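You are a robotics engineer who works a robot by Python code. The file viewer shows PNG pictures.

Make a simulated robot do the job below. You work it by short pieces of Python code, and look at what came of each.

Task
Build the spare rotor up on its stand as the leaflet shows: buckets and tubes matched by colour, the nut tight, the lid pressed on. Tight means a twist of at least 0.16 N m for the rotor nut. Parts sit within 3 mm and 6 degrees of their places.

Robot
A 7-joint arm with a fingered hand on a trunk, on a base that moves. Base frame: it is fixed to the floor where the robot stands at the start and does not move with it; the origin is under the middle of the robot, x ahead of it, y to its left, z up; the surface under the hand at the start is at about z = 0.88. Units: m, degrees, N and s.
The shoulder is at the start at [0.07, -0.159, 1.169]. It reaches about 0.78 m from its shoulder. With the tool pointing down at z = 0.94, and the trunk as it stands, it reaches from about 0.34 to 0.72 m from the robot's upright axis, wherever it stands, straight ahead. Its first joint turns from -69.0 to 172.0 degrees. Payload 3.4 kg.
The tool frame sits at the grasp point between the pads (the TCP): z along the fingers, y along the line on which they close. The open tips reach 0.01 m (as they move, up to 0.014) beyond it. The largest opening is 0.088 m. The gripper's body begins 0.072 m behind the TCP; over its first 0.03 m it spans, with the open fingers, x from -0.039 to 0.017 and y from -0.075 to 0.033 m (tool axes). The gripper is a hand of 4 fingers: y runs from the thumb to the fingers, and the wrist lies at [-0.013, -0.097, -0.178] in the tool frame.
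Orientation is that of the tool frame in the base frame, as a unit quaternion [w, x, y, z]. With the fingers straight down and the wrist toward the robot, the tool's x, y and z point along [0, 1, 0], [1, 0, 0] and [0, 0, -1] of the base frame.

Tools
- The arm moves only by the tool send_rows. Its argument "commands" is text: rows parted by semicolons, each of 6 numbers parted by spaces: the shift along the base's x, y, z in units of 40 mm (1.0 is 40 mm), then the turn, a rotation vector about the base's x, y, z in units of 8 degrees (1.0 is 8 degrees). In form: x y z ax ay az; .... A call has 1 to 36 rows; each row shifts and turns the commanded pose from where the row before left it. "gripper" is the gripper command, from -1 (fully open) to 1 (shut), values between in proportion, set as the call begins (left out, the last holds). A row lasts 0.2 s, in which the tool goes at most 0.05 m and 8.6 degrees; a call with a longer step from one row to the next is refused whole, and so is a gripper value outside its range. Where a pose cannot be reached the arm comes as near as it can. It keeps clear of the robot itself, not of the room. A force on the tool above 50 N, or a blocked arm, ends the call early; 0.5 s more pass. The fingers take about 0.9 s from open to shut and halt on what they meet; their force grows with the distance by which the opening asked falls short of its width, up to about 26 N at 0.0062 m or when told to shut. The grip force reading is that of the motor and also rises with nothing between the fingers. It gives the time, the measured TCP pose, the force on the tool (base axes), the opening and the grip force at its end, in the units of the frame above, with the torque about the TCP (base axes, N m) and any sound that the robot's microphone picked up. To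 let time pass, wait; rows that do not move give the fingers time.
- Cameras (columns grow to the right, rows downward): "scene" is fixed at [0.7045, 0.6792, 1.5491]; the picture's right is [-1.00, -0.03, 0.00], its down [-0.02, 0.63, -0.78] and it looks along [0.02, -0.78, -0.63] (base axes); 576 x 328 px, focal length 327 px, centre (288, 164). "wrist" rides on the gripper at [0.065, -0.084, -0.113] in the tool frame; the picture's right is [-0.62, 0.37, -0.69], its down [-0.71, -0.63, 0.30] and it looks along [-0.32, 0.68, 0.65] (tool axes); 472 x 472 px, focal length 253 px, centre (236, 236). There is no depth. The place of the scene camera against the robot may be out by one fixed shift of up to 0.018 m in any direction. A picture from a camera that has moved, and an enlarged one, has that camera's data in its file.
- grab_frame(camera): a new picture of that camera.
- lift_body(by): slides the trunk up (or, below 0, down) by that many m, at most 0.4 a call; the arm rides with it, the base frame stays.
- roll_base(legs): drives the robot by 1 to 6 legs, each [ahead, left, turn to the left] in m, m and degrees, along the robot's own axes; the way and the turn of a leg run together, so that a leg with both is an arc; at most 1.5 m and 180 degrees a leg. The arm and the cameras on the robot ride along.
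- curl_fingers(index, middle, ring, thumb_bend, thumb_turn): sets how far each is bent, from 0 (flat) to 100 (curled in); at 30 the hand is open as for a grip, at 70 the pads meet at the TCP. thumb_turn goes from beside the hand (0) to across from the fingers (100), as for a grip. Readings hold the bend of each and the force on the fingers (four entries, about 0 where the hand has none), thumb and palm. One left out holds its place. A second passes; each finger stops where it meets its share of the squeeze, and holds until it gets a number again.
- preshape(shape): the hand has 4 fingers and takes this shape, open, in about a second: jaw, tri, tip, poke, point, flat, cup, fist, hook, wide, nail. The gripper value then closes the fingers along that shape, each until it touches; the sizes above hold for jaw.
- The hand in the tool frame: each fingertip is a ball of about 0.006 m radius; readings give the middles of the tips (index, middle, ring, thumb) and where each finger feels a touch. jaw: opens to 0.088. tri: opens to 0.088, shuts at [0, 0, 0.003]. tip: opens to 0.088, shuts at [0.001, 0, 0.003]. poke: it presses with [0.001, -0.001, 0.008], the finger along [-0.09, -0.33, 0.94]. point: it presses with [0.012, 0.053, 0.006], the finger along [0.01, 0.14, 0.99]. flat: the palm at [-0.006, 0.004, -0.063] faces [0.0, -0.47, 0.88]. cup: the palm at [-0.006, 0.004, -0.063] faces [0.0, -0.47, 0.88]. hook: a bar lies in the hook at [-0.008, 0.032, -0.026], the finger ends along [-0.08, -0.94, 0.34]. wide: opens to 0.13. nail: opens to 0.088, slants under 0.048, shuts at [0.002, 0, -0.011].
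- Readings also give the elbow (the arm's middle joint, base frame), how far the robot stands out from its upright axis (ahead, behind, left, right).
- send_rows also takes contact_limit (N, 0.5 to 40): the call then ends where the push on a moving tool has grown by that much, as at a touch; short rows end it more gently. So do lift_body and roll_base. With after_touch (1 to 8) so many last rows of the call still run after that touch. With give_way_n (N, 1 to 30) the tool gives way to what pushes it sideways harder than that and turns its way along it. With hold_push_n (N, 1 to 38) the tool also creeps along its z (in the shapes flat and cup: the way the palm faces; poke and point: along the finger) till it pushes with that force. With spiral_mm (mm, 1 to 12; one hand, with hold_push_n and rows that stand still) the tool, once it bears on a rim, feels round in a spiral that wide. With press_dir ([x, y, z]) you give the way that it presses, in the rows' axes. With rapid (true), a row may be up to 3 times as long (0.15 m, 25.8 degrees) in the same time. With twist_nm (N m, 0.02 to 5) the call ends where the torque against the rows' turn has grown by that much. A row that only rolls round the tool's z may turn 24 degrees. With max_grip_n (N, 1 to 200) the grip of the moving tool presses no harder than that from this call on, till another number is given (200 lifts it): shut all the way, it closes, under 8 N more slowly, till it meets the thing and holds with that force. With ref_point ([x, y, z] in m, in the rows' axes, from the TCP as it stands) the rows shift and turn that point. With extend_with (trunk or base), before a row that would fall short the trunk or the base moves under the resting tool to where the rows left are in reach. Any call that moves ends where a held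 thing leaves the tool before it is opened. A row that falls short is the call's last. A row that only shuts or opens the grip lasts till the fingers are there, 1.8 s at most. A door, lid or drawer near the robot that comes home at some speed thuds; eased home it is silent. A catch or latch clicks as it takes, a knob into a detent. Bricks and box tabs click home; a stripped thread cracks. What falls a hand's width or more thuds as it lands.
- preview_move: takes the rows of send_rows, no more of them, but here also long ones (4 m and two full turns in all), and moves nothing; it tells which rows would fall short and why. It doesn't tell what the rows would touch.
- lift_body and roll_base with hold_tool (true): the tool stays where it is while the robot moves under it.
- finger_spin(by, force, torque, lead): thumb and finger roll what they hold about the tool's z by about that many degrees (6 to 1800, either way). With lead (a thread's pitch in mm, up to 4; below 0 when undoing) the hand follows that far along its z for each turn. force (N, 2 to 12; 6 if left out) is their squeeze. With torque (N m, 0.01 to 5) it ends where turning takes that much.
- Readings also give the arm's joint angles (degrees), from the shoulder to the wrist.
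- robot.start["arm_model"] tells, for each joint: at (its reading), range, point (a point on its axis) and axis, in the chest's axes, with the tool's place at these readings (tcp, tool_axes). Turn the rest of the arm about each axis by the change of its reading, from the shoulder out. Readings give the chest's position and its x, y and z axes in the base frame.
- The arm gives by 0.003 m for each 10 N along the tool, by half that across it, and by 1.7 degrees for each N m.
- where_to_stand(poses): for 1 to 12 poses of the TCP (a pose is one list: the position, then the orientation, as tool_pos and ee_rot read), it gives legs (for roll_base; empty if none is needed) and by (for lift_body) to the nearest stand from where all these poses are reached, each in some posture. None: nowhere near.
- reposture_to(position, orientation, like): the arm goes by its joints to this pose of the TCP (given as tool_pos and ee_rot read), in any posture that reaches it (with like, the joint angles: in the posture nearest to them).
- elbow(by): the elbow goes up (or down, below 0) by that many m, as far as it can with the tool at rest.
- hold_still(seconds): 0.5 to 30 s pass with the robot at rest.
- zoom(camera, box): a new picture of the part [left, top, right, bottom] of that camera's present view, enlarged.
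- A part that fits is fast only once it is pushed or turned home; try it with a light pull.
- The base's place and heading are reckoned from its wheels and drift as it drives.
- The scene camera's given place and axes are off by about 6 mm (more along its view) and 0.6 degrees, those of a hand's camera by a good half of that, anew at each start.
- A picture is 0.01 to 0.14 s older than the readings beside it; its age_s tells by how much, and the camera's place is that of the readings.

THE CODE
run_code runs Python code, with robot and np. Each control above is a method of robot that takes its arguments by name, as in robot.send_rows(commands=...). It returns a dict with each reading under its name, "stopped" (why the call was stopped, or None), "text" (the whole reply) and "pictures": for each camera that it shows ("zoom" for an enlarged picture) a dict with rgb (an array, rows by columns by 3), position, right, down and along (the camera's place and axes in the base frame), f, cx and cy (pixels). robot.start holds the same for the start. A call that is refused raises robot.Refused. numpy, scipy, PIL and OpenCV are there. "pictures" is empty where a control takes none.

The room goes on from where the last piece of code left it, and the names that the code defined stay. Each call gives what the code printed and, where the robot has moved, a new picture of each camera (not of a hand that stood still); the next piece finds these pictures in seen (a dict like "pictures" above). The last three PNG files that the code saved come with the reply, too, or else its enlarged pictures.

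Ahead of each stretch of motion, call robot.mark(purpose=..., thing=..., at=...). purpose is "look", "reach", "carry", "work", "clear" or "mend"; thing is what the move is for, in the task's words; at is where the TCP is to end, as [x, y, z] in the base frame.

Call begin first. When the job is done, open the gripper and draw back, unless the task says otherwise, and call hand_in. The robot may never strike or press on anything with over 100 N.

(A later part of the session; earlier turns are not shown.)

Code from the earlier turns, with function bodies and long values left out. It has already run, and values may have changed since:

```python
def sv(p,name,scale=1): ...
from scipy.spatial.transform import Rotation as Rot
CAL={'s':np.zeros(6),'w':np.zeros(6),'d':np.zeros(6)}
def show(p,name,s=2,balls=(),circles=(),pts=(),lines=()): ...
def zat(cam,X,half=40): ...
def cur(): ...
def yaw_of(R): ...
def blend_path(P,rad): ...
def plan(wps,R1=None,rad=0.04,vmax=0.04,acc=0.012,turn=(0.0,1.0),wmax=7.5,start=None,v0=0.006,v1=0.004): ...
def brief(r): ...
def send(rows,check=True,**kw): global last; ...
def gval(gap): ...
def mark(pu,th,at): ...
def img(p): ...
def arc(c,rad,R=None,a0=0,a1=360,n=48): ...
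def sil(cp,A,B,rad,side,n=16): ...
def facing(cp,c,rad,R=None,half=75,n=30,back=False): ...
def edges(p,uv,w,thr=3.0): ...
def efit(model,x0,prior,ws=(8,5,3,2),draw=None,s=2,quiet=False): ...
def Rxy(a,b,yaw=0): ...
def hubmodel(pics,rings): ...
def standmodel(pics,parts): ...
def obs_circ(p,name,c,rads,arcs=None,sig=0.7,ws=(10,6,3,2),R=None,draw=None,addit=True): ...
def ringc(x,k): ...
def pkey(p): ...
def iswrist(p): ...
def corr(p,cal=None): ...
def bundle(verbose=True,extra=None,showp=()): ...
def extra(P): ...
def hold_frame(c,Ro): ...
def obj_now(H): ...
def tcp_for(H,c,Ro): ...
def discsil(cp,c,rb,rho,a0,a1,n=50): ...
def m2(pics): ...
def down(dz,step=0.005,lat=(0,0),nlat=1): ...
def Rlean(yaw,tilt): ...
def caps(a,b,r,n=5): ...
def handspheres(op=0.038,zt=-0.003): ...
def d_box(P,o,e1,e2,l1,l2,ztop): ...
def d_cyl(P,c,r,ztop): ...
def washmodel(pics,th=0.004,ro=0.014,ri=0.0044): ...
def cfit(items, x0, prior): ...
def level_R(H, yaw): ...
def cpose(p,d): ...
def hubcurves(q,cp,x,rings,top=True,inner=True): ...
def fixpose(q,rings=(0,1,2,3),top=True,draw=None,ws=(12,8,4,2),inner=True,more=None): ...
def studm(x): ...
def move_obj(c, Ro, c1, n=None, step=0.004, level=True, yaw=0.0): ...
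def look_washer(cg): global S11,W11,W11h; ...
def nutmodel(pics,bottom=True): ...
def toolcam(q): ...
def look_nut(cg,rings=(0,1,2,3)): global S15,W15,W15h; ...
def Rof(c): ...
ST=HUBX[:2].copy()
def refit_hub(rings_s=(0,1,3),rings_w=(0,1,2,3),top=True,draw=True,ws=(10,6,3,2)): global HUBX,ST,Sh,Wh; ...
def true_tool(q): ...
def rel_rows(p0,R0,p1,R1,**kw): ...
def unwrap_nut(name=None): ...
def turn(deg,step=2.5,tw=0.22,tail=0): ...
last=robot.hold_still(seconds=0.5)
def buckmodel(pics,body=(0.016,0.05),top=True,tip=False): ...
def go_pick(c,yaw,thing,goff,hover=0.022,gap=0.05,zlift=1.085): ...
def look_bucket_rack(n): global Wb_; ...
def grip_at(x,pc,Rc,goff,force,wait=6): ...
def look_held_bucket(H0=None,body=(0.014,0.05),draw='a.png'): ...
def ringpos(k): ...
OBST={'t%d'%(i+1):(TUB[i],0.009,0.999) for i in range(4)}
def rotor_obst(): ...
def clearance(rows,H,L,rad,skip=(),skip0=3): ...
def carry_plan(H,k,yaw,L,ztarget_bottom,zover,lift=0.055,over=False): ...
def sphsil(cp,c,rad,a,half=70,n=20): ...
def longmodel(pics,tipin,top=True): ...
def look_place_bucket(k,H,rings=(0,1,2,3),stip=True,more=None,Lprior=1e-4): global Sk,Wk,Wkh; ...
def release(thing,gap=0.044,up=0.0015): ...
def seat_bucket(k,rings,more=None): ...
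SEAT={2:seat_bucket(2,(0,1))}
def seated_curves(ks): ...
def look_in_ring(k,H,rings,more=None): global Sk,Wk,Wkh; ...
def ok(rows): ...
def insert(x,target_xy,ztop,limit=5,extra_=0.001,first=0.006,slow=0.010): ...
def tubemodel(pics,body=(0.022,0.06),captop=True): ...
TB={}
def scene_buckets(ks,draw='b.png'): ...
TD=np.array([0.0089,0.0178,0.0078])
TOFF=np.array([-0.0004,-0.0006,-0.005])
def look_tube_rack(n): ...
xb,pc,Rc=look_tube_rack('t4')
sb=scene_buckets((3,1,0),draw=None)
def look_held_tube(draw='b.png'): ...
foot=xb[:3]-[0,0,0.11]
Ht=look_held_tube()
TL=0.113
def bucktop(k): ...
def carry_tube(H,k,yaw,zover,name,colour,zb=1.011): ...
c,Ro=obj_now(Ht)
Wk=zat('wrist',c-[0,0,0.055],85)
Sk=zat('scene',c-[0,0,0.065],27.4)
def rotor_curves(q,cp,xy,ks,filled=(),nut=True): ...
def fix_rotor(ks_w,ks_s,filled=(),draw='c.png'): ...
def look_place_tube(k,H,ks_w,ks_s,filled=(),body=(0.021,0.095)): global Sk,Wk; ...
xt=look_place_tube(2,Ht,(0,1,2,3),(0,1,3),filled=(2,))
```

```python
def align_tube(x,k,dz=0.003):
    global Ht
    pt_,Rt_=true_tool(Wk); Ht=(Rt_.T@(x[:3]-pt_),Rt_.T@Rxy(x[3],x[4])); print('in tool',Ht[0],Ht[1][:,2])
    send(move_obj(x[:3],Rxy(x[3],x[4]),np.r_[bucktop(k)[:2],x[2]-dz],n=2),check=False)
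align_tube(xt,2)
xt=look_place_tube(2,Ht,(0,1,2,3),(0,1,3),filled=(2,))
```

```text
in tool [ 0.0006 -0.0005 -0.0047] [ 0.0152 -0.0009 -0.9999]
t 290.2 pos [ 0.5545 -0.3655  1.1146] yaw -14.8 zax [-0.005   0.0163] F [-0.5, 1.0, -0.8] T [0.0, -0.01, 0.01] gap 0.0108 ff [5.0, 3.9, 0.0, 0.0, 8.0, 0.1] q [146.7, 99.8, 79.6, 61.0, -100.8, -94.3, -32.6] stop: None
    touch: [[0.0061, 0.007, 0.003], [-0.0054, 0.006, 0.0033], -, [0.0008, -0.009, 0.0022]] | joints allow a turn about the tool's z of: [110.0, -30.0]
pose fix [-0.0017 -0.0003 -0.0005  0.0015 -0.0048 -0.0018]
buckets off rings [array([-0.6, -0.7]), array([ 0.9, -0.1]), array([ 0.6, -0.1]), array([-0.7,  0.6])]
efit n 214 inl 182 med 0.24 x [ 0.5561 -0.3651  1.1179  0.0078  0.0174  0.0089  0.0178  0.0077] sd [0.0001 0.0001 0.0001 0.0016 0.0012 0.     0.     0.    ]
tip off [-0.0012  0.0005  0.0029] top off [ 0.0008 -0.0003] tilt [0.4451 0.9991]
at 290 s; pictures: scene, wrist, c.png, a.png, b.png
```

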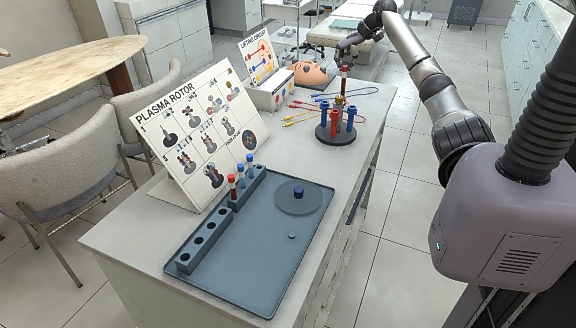

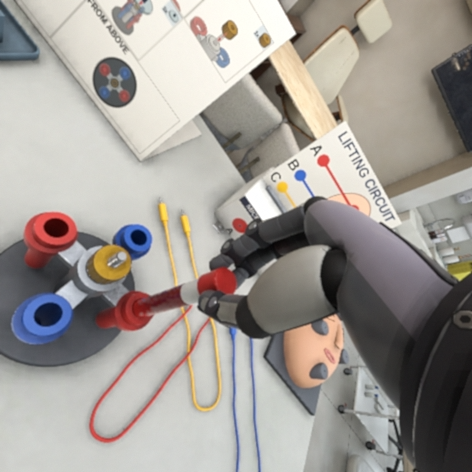

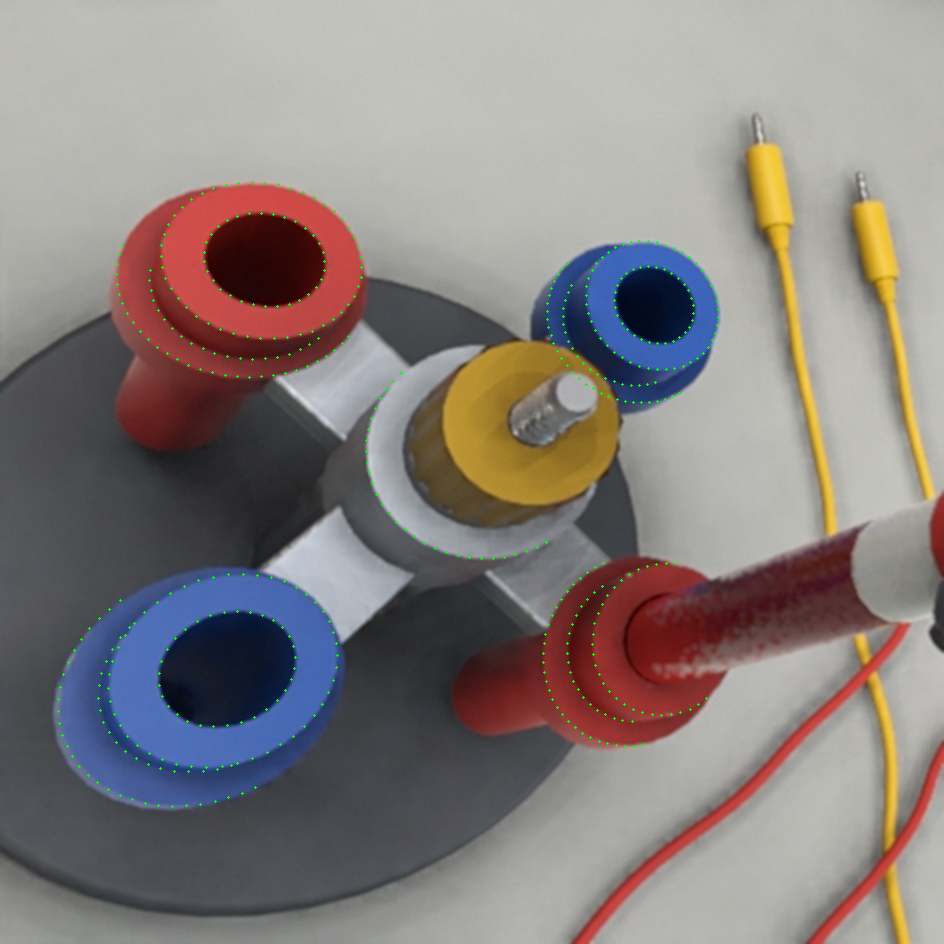

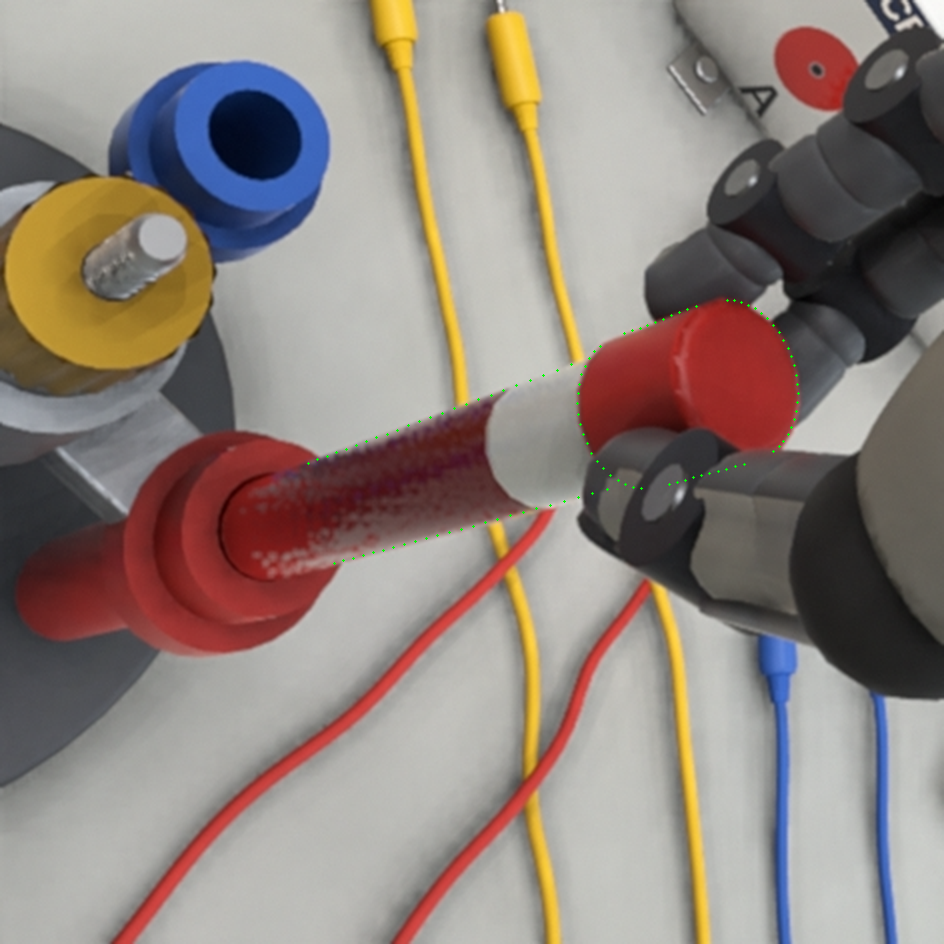

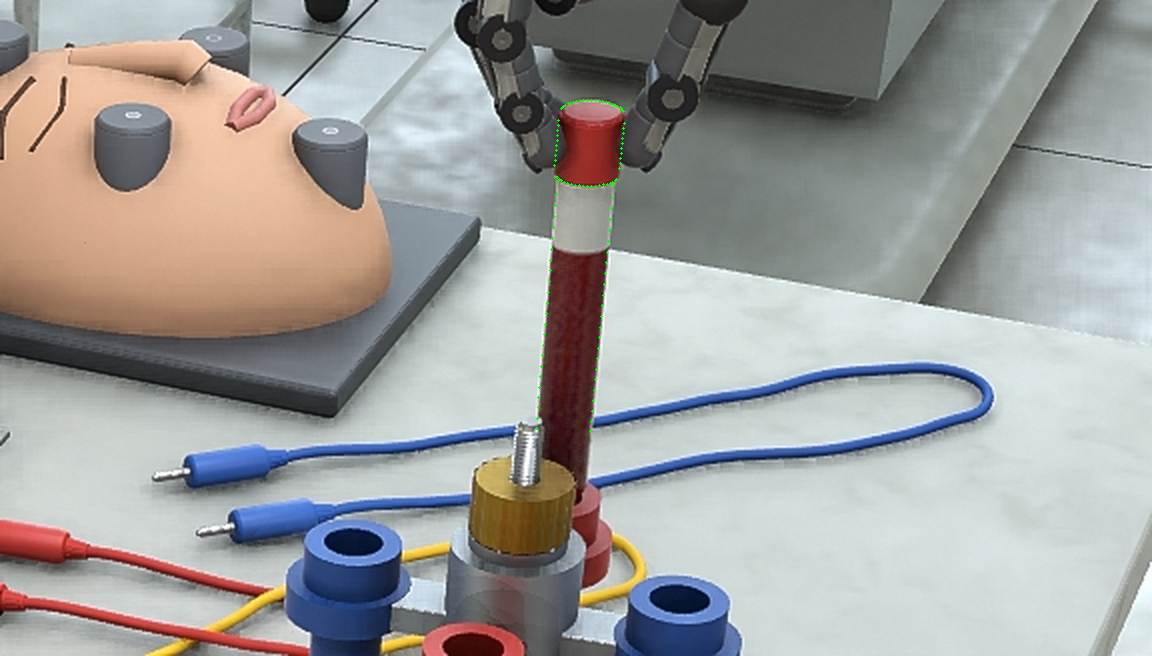

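```python
print(xt, bucktop(2), cur())
```

```text
[ 0.5561 -0.3651  1.1179  0.0078  0.0174  0.0089  0.0178  0.0077] [ 0.5553 -0.3648  1.0021] (array([ 0.5545, -0.3655,  1.1146]), array([[ 0.2554,  0.9668, -0.005 ],
       [ 0.9667, -0.2553,  0.0163],
       [ 0.0145, -0.009 , -0.9999]]))
at 290 s; pictures: none, as the robot has not moved
```

```python
W=zat('wrist',bucktop(2)+[0,0,0.01],45); S=zat('scene',bucktop(2)+[0,0,0.03],30)
from PIL import Image
Image.fromarray(W['rgb']).save('a.png'); Image.fromarray(S['rgb']).save('b.png')
Image.fromarray(robot.grab_frame(camera='wrist')['pictures']['wrist']['rgb']).save('c.png')
print(SEAT, TB)
```

```text
{2: array([ 0.5553, -0.3648,  1.0021,  0.0014, -0.0009]), 3: array([ 0.6151, -0.3344,  1.0021,  0.    ,  0.    ]), 1: array([ 0.5259, -0.3035,  1.0021,  0.    ,  0.    ]), 0: array([ 0.5856, -0.2744,  1.0021,  0.    ,  0.    ])} {'t1': array([ 0.8727,  0.0589,  1.0003, -0.0014, -0.0103,  0.0088,  0.0179,  0.0078]), 't2': array([ 0.855 ,  0.0147,  0.9995, -0.0049,  0.0004,  0.0089,  0.0177,  0.0079]), 't3': array([ 0.837 , -0.0287,  0.9996,  0.0052,  0.0015,  0.0088,  0.0178,  0.0078]), 't4': array([ 0.8191, -0.0723,  0.9993,  0.0019,  0.003 ,  0.009 ,  0.0175,  0.0076])}
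at 290 s; pictures: a.png, b.png, c.png
```

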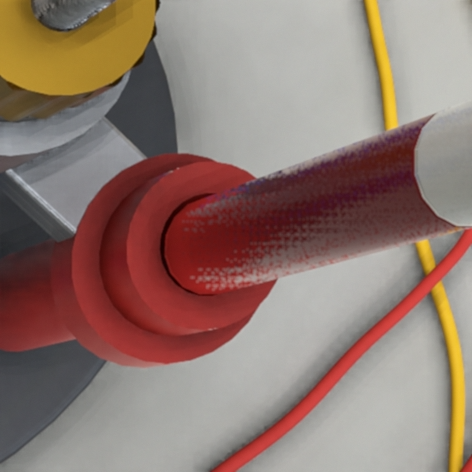

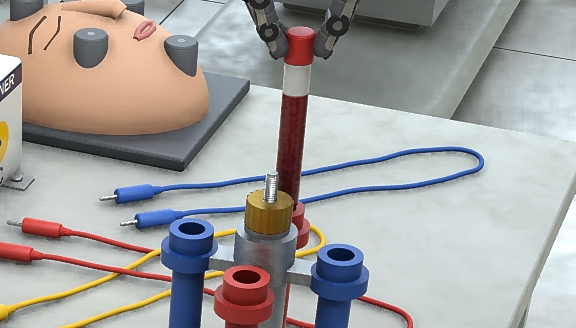

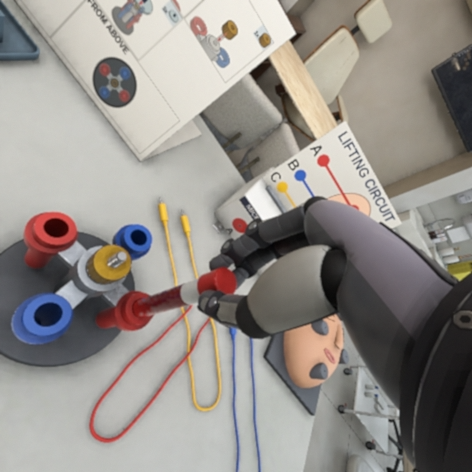

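```python
mark('carry','red tube',np.r_[bucktop(2)[:2],1.018])
zt=insert(xt,bucktop(2)[:2]+[0.0003,0],1.020,limit=4,extra_=0.001,first=0.004)
print(last['text'][:900])
W=zat('wrist',bucktop(2)+[0,0,0.01],55); S=zat('scene',bucktop(2)+[0,0,0.01],27.4)
Image.fromarray(W['rgb']).save('a.png'); Image.fromarray(S['rgb']).save('b.png')
```

```text
t 295.4 pos [ 0.5552 -0.3657  1.0228] yaw -14.9 zax [0.0155 0.0094] F [-0.6, -0.2, 1.4] T [-0.03, 0.0, -0.01] gap 0.0118 ff [5.1, 5.1, 0.0, 0.1, 8.3, 0.0] q [143.8, 110.8, 71.3, 68.4, -97.3, -82.0, -34.4] stop: stopped in row 23: the force on the tool changed by as much as was asked; the commanded pose now lies on the row's line, as far along as the tool got
    touch: [[0.0057, 0.0071, 0.0037], [-0.0051, 0.0062, 0.0038], -, [0.0001, -0.0102, 0.0025]] | joints allow a turn about the tool's z of: [160.0, -30.0] | stopped in row 23: the force on the tool changed by as much as was asked; the commanded pose now lies on the row's line, as far along as the tool got
top now about 1.0261462946201159 aim 1.02
time_s: 295.4
tool_pos: [0.5552, -0.3657, 1.0228]
ee_rot: [0.001, 0.793, 0.61, 0.009]
force: [-0.6, -0.2, 1.4]
wrist_torque: [-0.03, 0.0, -0.01]
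finger_gap: 0.0118
grip_force: 8.7
shape: tri
bend: [67.0, 68.0, 100.0, 62.0, 100.0]
finger forces: [5.1, 5.1, 0.0, 0.1, 8.3, 0.0]
fingertips: [[0.0072, 0.0095, 0.0022], [-0.0079, 0.0097, 0.003], [-0.0213, -0.0037, -0.0549], [0.0005, -0.0138, 0.0014]]
touch: [[0.0057, 0.0071, 0.0037], [-0.0051, 0.0062, 0.0038], -, [0.0001, -0.0102, 0.0025]]
joint angles: [143.8, 110.8, 71.3, 68.4, -97.3, -82.0, -34.4]
elbow: [0.3077, -0.1188, 1.0987]
joints allow a turn about the tool's z of: [160.0, -30.0]
trunk travel left (down, up): [-0.788, 0.052]
robot x, y, heading: [0.3326, 0.3173, -7.5]
stands out: [0.351, 0.259, 0.264, 0.7]
chest position: [0.3293, 0.3096, 1.1654]
chest axes: [[0.992, -0.1265, 0.0004], [0.1265, 0.992, 0.0021], [-0.0006, -0.002, 1.0]]
s
at 296 s; pictures: scene, wrist, a.png, b.png
```

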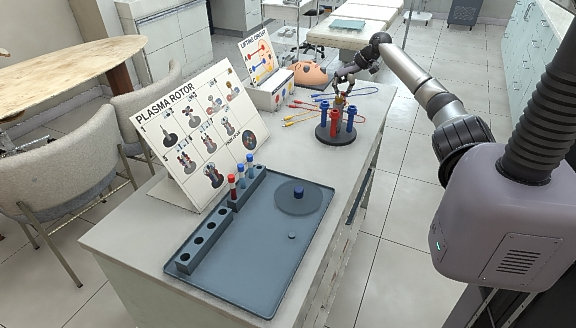

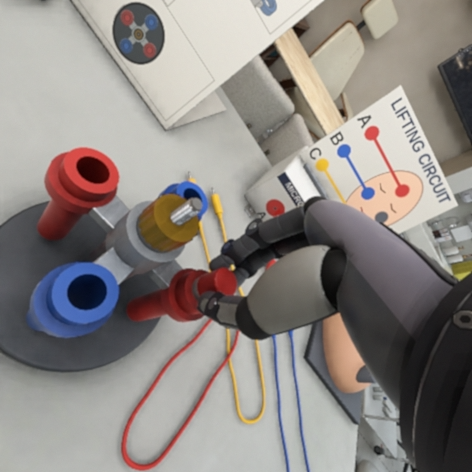

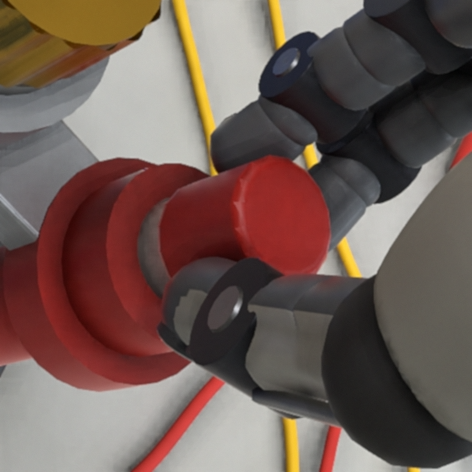

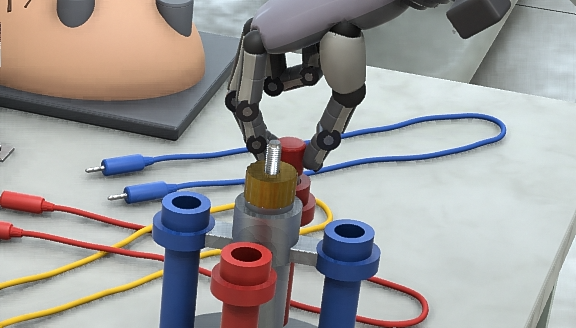

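```python
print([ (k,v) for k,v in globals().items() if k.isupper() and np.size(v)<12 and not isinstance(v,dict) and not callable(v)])
print(OBST)
q=robot.zoom(camera='scene',box=[165,110,275,200])['pictures']['zoom']
Image.fromarray(q['rgb']).save('a.png')
q=robot.zoom(camera='scene',box=[200,118,250,160])['pictures']['zoom']
Image.fromarray(q['rgb']).save('b.png')
```

```text
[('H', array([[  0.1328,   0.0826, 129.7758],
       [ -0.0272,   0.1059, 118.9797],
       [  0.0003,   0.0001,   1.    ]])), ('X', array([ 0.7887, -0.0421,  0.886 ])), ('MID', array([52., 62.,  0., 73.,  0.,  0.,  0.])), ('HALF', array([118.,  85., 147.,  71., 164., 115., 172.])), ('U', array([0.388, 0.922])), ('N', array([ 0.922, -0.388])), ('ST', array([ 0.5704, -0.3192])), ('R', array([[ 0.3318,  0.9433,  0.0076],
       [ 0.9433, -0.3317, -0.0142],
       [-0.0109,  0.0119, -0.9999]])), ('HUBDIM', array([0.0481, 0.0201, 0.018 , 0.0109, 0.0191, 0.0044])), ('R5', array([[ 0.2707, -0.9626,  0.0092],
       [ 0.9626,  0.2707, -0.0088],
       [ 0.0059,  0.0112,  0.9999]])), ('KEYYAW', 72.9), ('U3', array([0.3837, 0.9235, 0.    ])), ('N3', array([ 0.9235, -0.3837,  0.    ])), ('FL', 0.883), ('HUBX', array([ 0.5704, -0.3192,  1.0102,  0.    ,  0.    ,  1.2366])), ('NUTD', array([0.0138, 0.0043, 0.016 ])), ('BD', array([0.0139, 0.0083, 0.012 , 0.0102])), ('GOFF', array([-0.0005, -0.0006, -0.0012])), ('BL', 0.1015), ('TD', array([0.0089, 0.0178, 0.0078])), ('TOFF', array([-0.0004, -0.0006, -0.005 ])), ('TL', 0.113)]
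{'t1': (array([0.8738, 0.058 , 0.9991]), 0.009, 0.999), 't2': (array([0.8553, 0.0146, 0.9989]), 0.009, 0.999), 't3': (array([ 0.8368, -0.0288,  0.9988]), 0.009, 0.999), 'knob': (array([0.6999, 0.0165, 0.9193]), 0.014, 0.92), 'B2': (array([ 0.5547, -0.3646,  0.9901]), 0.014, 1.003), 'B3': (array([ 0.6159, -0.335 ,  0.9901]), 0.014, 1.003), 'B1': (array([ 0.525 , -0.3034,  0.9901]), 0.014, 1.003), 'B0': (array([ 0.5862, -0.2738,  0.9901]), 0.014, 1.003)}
at 296 s; pictures: a.png, b.png
```

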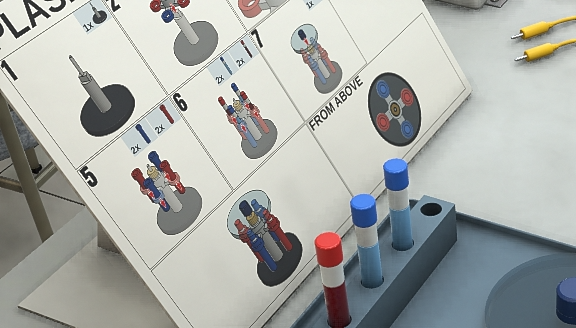

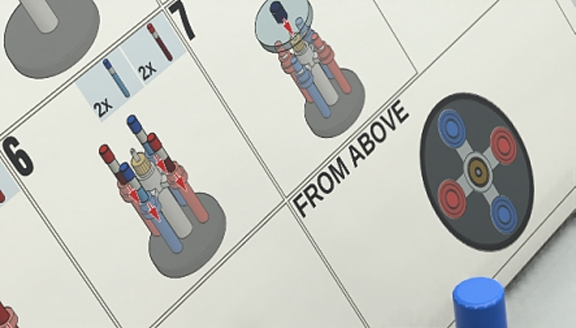

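```python
q=robot.zoom(camera='scene',box=[196,158,232,192])['pictures']['zoom']
Image.fromarray(q['rgb']).resize((1152,656),Image.LANCZOS).save('a.png')
import glob,os
print(sorted(glob.glob('*.png'),key=os.path.getmtime)[-30:])
```

```text
['c.png', 'b.png', 'a.png']
at 296 s; pictures: a.png
```

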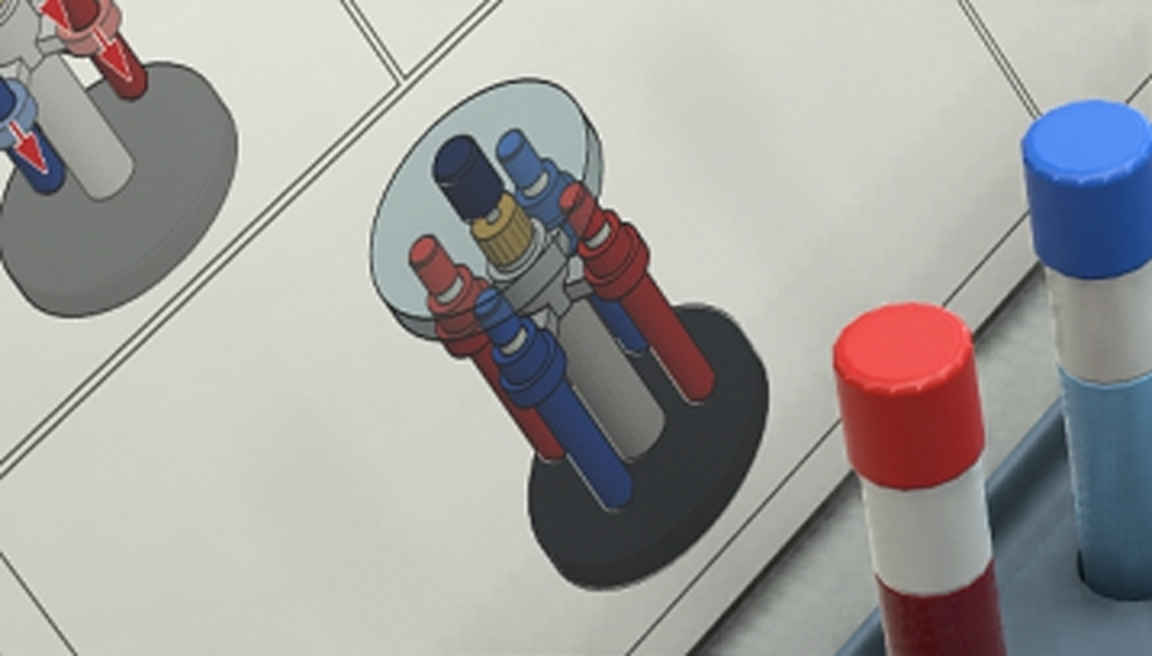

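```python
release('red tube',gap=0.036,up=0.001)
def check_tube(k,ztop=1.026):
    c=np.r_[bucktop(k)[:2],ztop]
    W=zat('wrist',c-[0,0,0.012],55); S=zat('scene',c-[0,0,0.012],27.4)
    Image.fromarray(W['rgb']).save('a.png'); Image.fromarray(S['rgb']).save('b.png')
    return W,S
W,S=check_tube(2)
```

```text
t 297.4 pos [ 0.5557 -0.3647  1.022 ] yaw -14.9 zax [0.0155 0.0094] F [-0.4, 0.1, 0.8] T [-0.04, -0.02, -0.02] gap 0.037 ff [0.0, 0.0, 0.0, 0.0, 0.0, 0.0] q [143.8, 110.8, 71.5, 68.4, -97.4, -82.2, -34.6] stop: None
    joints allow a turn about the tool's z of: [160.0, -30.0]
at 297 s; pictures: scene, wrist, a.png, b.png
```

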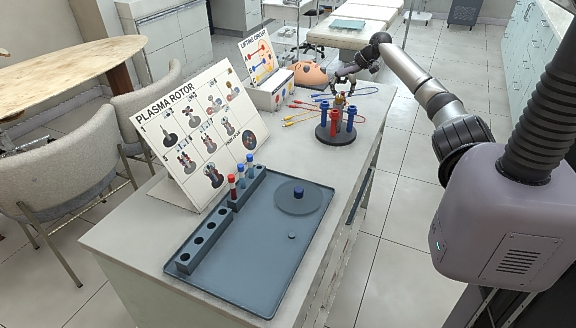

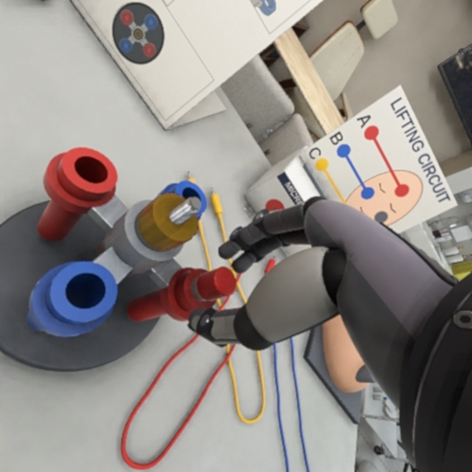

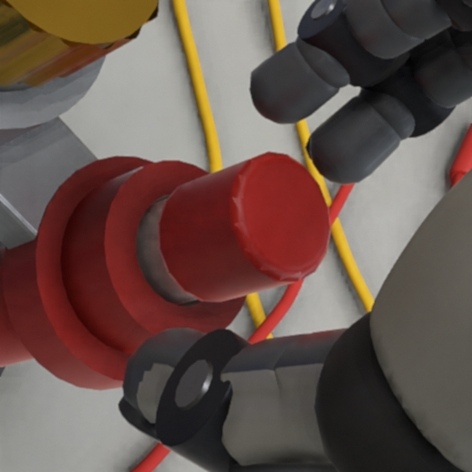

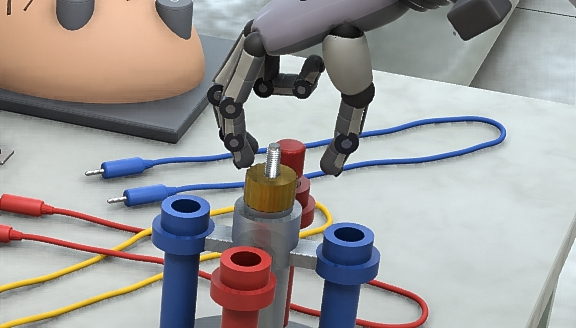

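```python
OBST['T2']=(np.r_[bucktop(2)[:2],1.026],0.009,1.027)
t=go_pick(TB['t3'][:3],-25,'blue tube',TOFF,gap=0.036,hover=0.024)
xb,pc,Rc=look_tube_rack('t3')
```

```text
t 301.5 pos [ 0.8375 -0.0292  1.019 ] yaw -24.9 zax [ 0.0011 -0.0017] F [-0.3, -0.5, -0.3] T [0.03, 0.01, -0.01] gap 0.037 ff [0.0, 0.0, 0.1, 0.0, 0.1, 0.0] q [122.3, 64.9, 56.3, 105.2, -111.3, -62.9, 63.4] stop: None
    joints allow a turn about the tool's z of: [140.0, -140.0]
efit n 112 inl 97 med 0.16 x [ 0.8366 -0.0278  0.9999  0.0033  0.005   0.0089  0.0178  0.008 ] sd [0.0001 0.0002 0.0003 0.0049 0.0027 0.     0.     0.    ]
vs earlier [-0.0003  0.0009  0.0003] in tool [ 0.0006 -0.0023  0.0168]
at 302 s; pictures: scene, wrist, a.png
```

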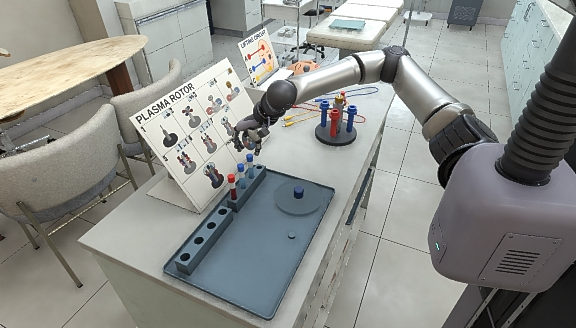

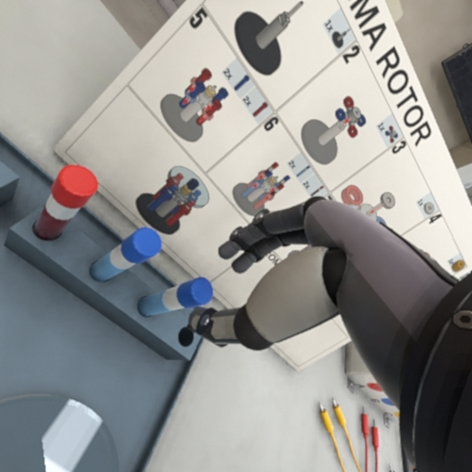

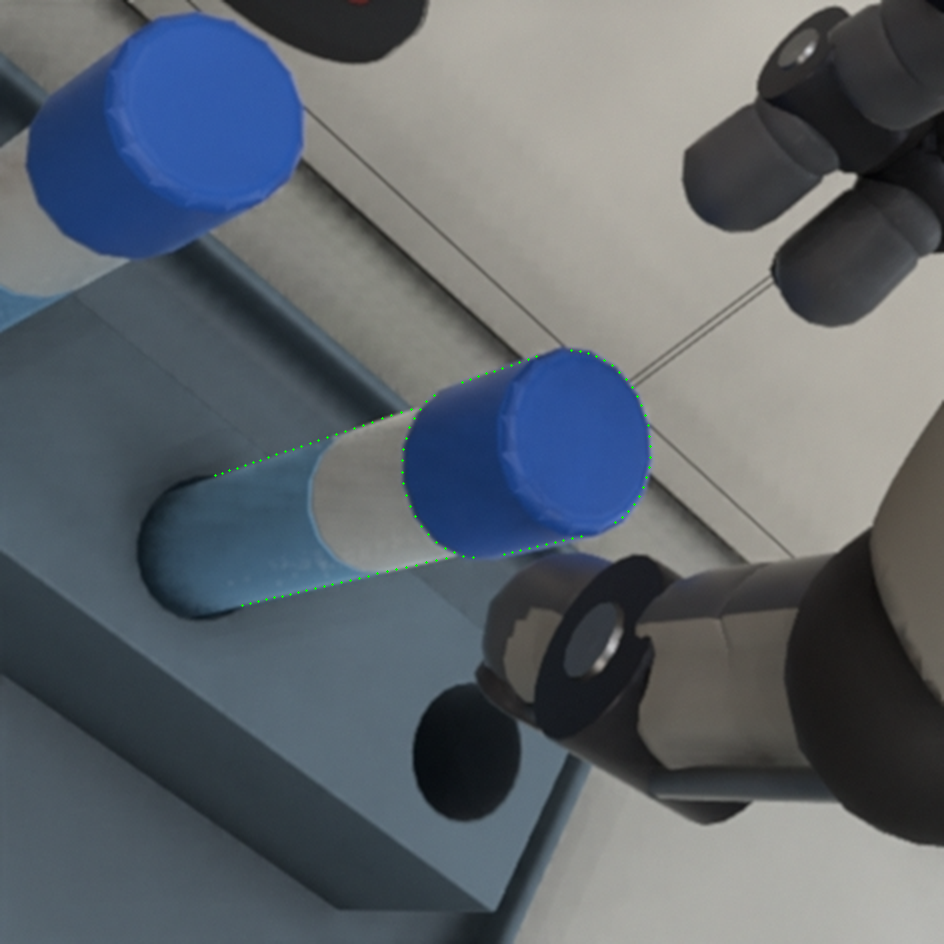

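```python
grip_at(xb,pc,Rc,TOFF,9,wait=5)
foot=xb[:3]-[0,0,0.11]
Hx=look_held_tube(); print(Hx, Ht)
```

```text
t 302.6 pos [ 0.836  -0.0283  0.9965] yaw -24.9 zax [ 0.0011 -0.0017] F [-0.5, -0.1, -0.7] T [-0.03, 0.0, 0.0] gap 0.037 ff [0.1, 0.0, 0.0, 0.0, 0.0, 0.0] q [120.5, 65.0, 54.7, 106.2, -114.1, -60.8, 66.0] stop: None
    joints allow a turn about the tool's z of: [140.0, -140.0]
t 305.0 pos [ 0.8364 -0.0287  0.9962] yaw -24.9 zax [ 0.0011 -0.0017] F [0.1, 0.8, 0.0] T [0.02, -0.03, -0.01] gap 0.0119 ff [4.6, 2.5, 0.0, 0.0, 7.0, 0.0] q [120.5, 64.9, 54.7, 106.1, -114.1, -60.7, 66.0] stop: None
    mean force: [-0.05, 0.05, 0.18] | touch: [[0.0058, 0.0079, 0.0036], [-0.0052, 0.0073, 0.0022], -, [-0.0003, -0.0094, 0.0019]] | joints allow a turn about the tool's z of: [140.0, -140.0]
[[0.0088, 0.0094, 0.0039], [-0.0084, 0.0112, 0.0027], [-0.0208, -0.0063, -0.0532], [-0.0003, -0.0129, 0.0017]] 7.2
efit n 97 inl 41 med 0.74 x [ 0.8341 -0.0258  1.0036] sd [0.0002 0.0003 0.0003]
in tool [ 0.0011 -0.0029 -0.0076] axis [ 0.0074 -0.0258 -0.9996]
(array([ 0.0011, -0.0029, -0.0076]), array([[ 0.4221,  0.9065,  0.0074],
       [ 0.9063, -0.4218, -0.0258],
       [-0.0203,  0.0176, -0.9996]])) (array([ 0.0006, -0.0005, -0.0047]), array([[ 0.2598,  0.9656,  0.0152],
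       [ 0.9657, -0.2598, -0.0009],
       [ 0.0031,  0.0149, -0.9999]]))
at 305 s; pictures: scene, wrist, b.png
```

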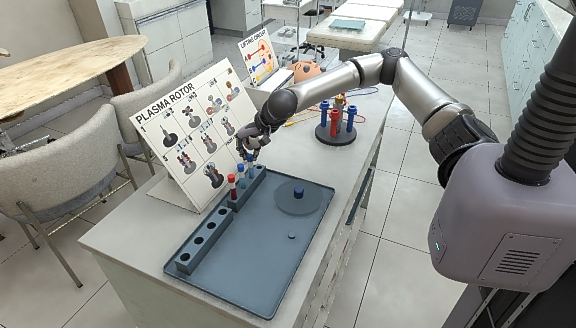

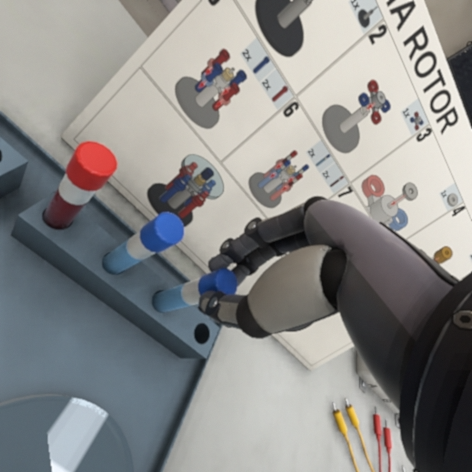

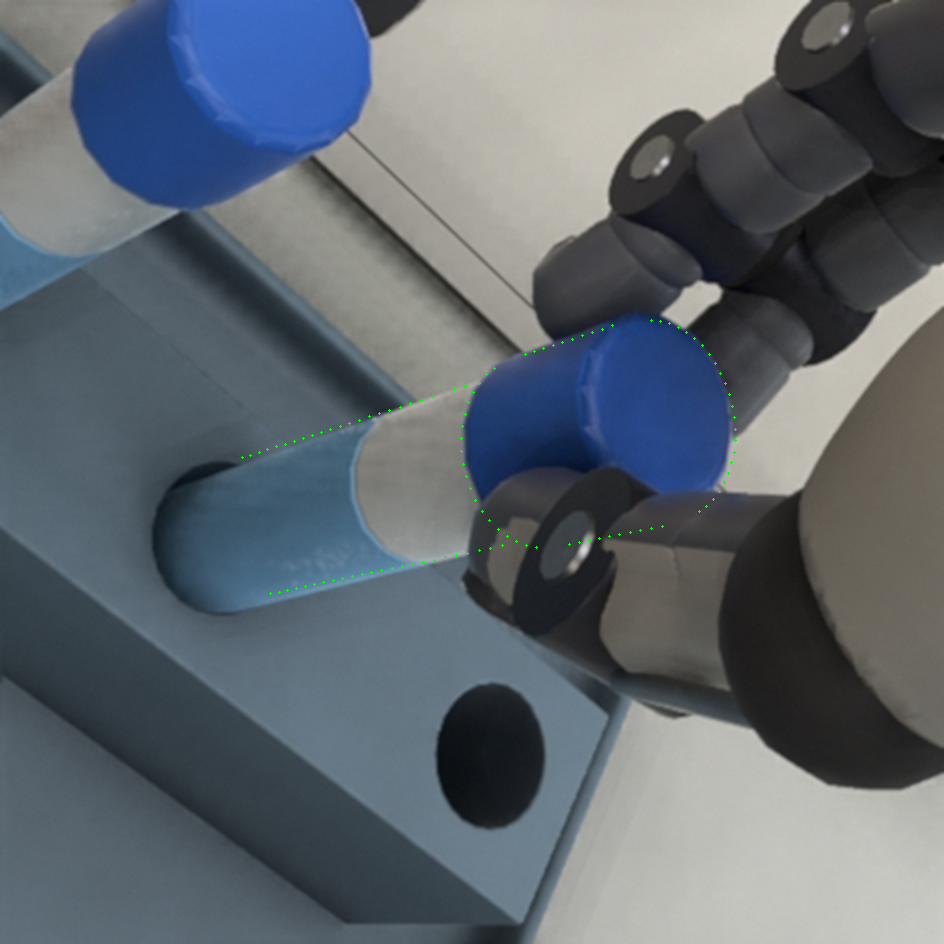

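```python
p,R=cur(); Ht=(np.array([0.0004,-0.0005,-0.0047]),R.T@np.eye(3))
for yaw in (-85,-80):
  for zo in (1.15,1.14):
    rows,pt=carry_plan(Ht,3,yaw,TL,1.011,zo); print(yaw,zo,len(rows),ok(rows),clearance(rows,Ht,TL,0.0078,skip=('t3',)))
```

```text
-85 1.15 16 ok {'B3': 8, 'boss': 22, 'nut': 26}
-85 1.14 16 ok {'B3': 8, 'boss': 22, 'nut': 26}
-80 1.15 16 ok {'B3': 8, 'boss': 22, 'nut': 26}
-80 1.14 15 ok {'B3': 8, 'boss': 22, 'nut': 26}
at 305 s; pictures: scene, wrist
```

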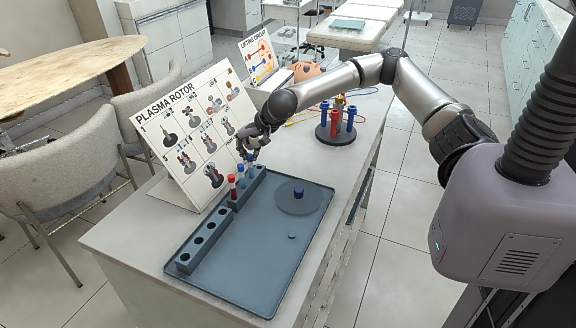

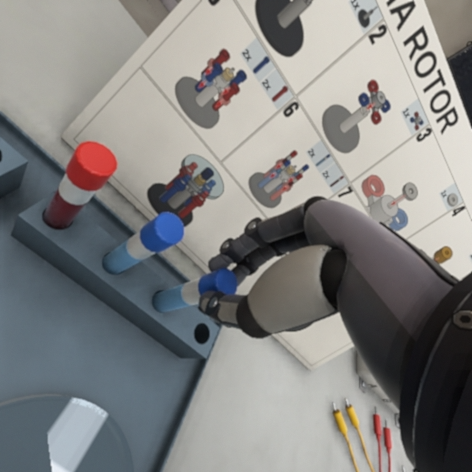

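```python
carry_tube(Ht,3,-80,1.145,'t3','blue',zb=1.010)
xt=look_place_tube(3,Ht,(0,1,2),(0,1,3),filled=(2,))
```

```text
16 {'B3': 7, 'boss': 22, 'nut': 26}
t 308.9 pos [ 0.6134 -0.334   1.1176] yaw -80.1 zax [ 0.0002 -0.002 ] F [-0.3, 0.5, -0.3] T [0.0, 0.0, 0.04] gap 0.0104 ff [6.4, 4.0, 0.0, 0.0, 9.1, 0.0] q [149.7, 96.5, 61.6, 86.5, -131.4, -99.2, 50.5] stop: None
    touch: [[0.0062, 0.0071, 0.0027], [-0.0058, 0.008, 0.0031], -, [0.0002, -0.0085, 0.0035]] | joints allow a turn about the tool's z of: [90.0, -100.0]
pose fix [-0.0004 -0.0006  0.0002 -0.0034 -0.0016 -0.0013]
buckets off rings [array([-0.5, -0.5]), array([ 0.7, -0.1]), array([ 0.3, -0.2]), array([-0.7,  0.9])]
efit n 209 inl 154 med 0.30 x [ 0.6144 -0.3366  1.1211  0.0188  0.0192  0.0091  0.0178  0.0078] sd [0.0001 0.0001 0.0001 0.0037 0.0018 0.     0.     0.    ]
tip off [-0.0029 -0.0005  0.0061] top off [-0.0007 -0.0026] tilt [1.0745 1.1008]
at 309 s; pictures: scene, wrist, c.png, a.png, b.png
```

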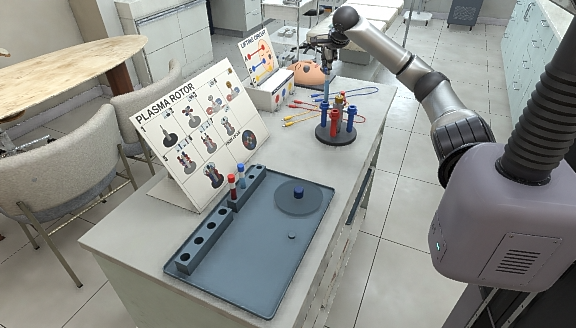

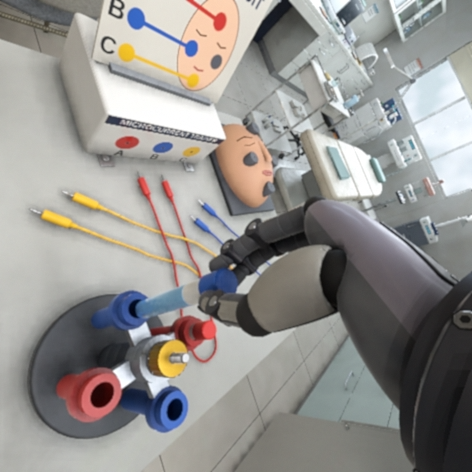

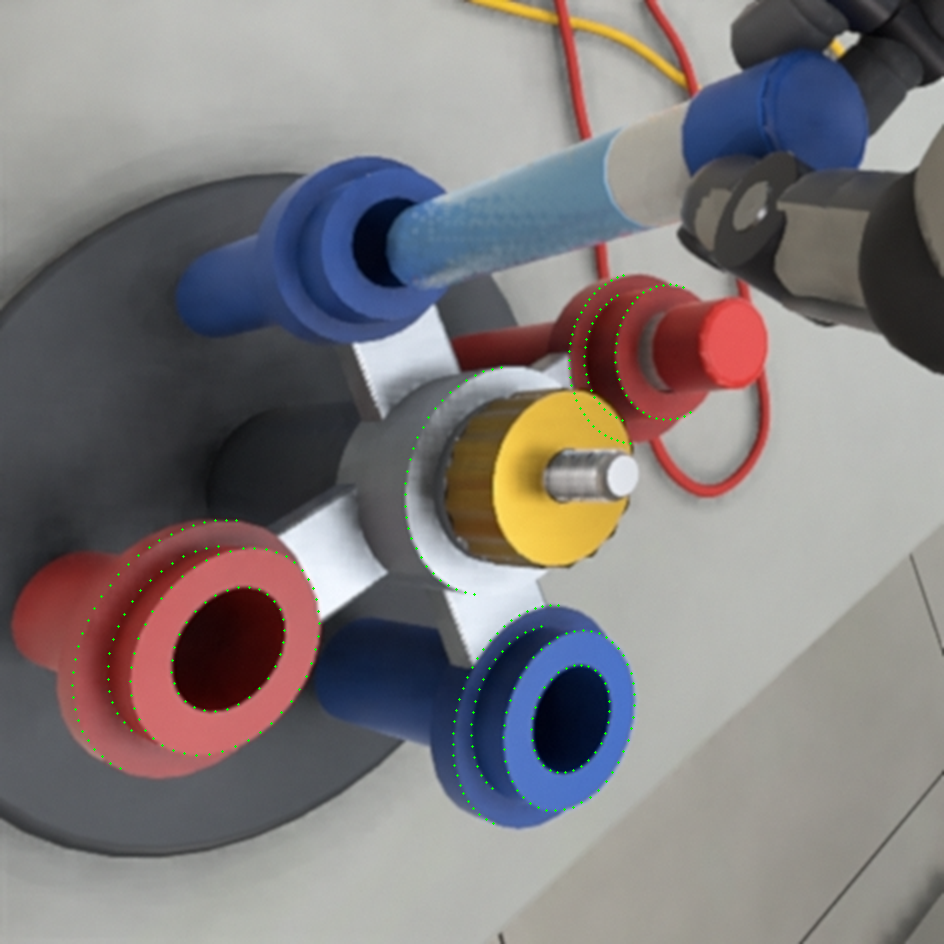

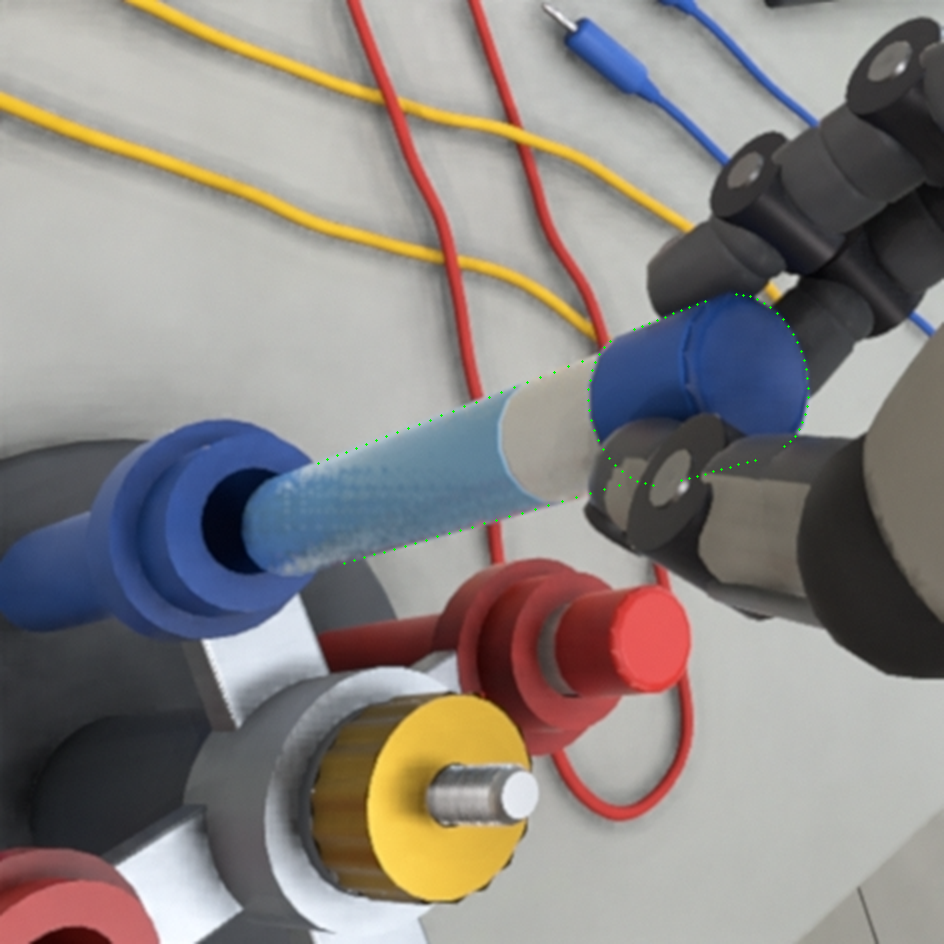

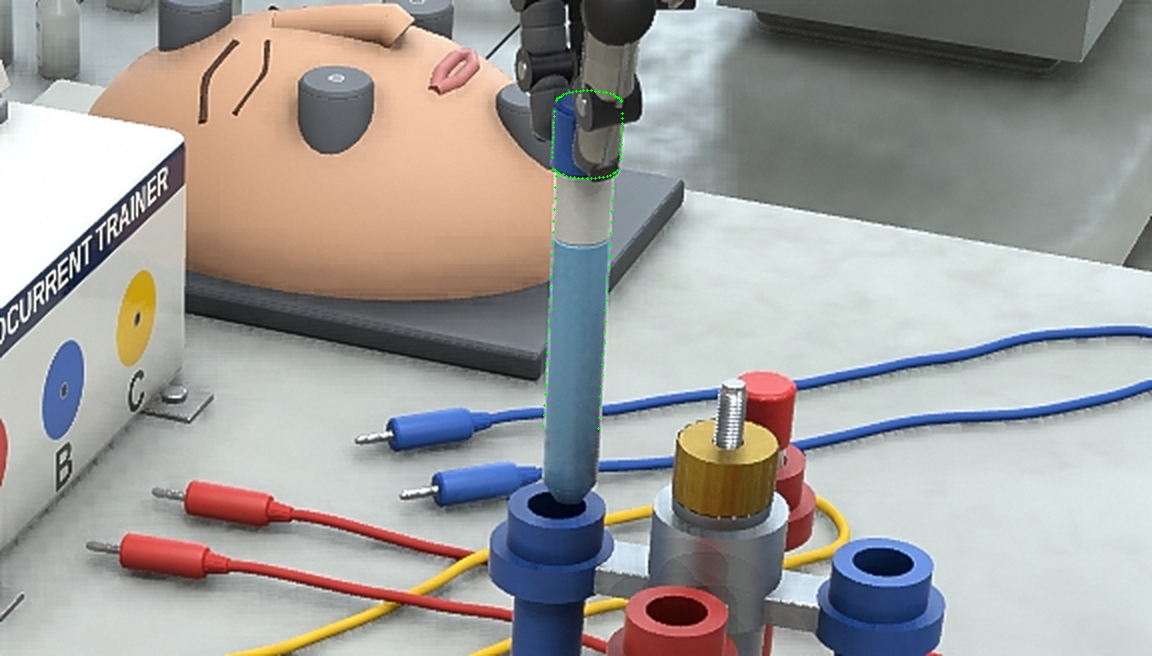

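```python
def insert2(x,k,ztop=1.0258,limit=4):
    Ro=Rxy(x[3],x[4]); a=Ro[:,2]; tip=x[:3]-a*TL; off=tip-bucktop(k); h=off[2]
    d1=max(h-0.002,0.001)
    r1=down(d1,step=max(d1/2,0.0006)+1e-6,lat=-off[:2],nlat=2)
    r2=down(0.010,step=0.0034)
    c=x[:3]+np.r_[-off[:2],-d1-0.010]
    # stand it upright while it slides in
    n=4; rv=Rot.from_matrix(Ro.T).as_rotvec(); p,R=cur(); pp=p+np.r_[-off[:2],-d1-0.010]
    c1=np.r_[bucktop(k)[:2],c[2]-0.019]; p1=c1+Ro.T@(pp-c)
    r3=np.tile(np.r_[(p1-pp)/0.04,np.degrees(rv)/8]/n,(n,1))
    dz=c1[2]-ztop
    rows=np.vstack([r1,r2,r3,down(dz-0.003,step=0.005),down(0.004,step=0.002)])
    p0=p; send(rows,contact_limit=limit); zt=x[2]+cur()[0][2]-p0[2]; print('top now about',zt,'aim',ztop); return zt
mark('carry','blue tube',np.r_[bucktop(3)[:2],1.022])
zt=insert2(xt,3)
W,S=check_tube(3)
```

```text
t 313.9 pos [ 0.6147 -0.3321  1.0218] yaw -80.1 zax [ 0.0197 -0.0184] F [0.6, 0.3, -0.1] T [0.01, 0.01, -0.01] gap 0.0106 ff [6.5, 4.0, 0.0, 0.0, 9.2, 0.0] q [144.3, 106.4, 55.4, 94.0, -135.7, -88.7, 57.8] stop: None
    touch: [[0.006, 0.0073, 0.0027], [-0.0067, 0.0076, 0.0028], -, [-0.0003, -0.0093, 0.0036]] | joints allow a turn about the tool's z of: [100.0, -120.0]
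top now about 1.0253111228932403 aim 1.0258
at 314 s; pictures: scene, wrist, a.png, b.png
```

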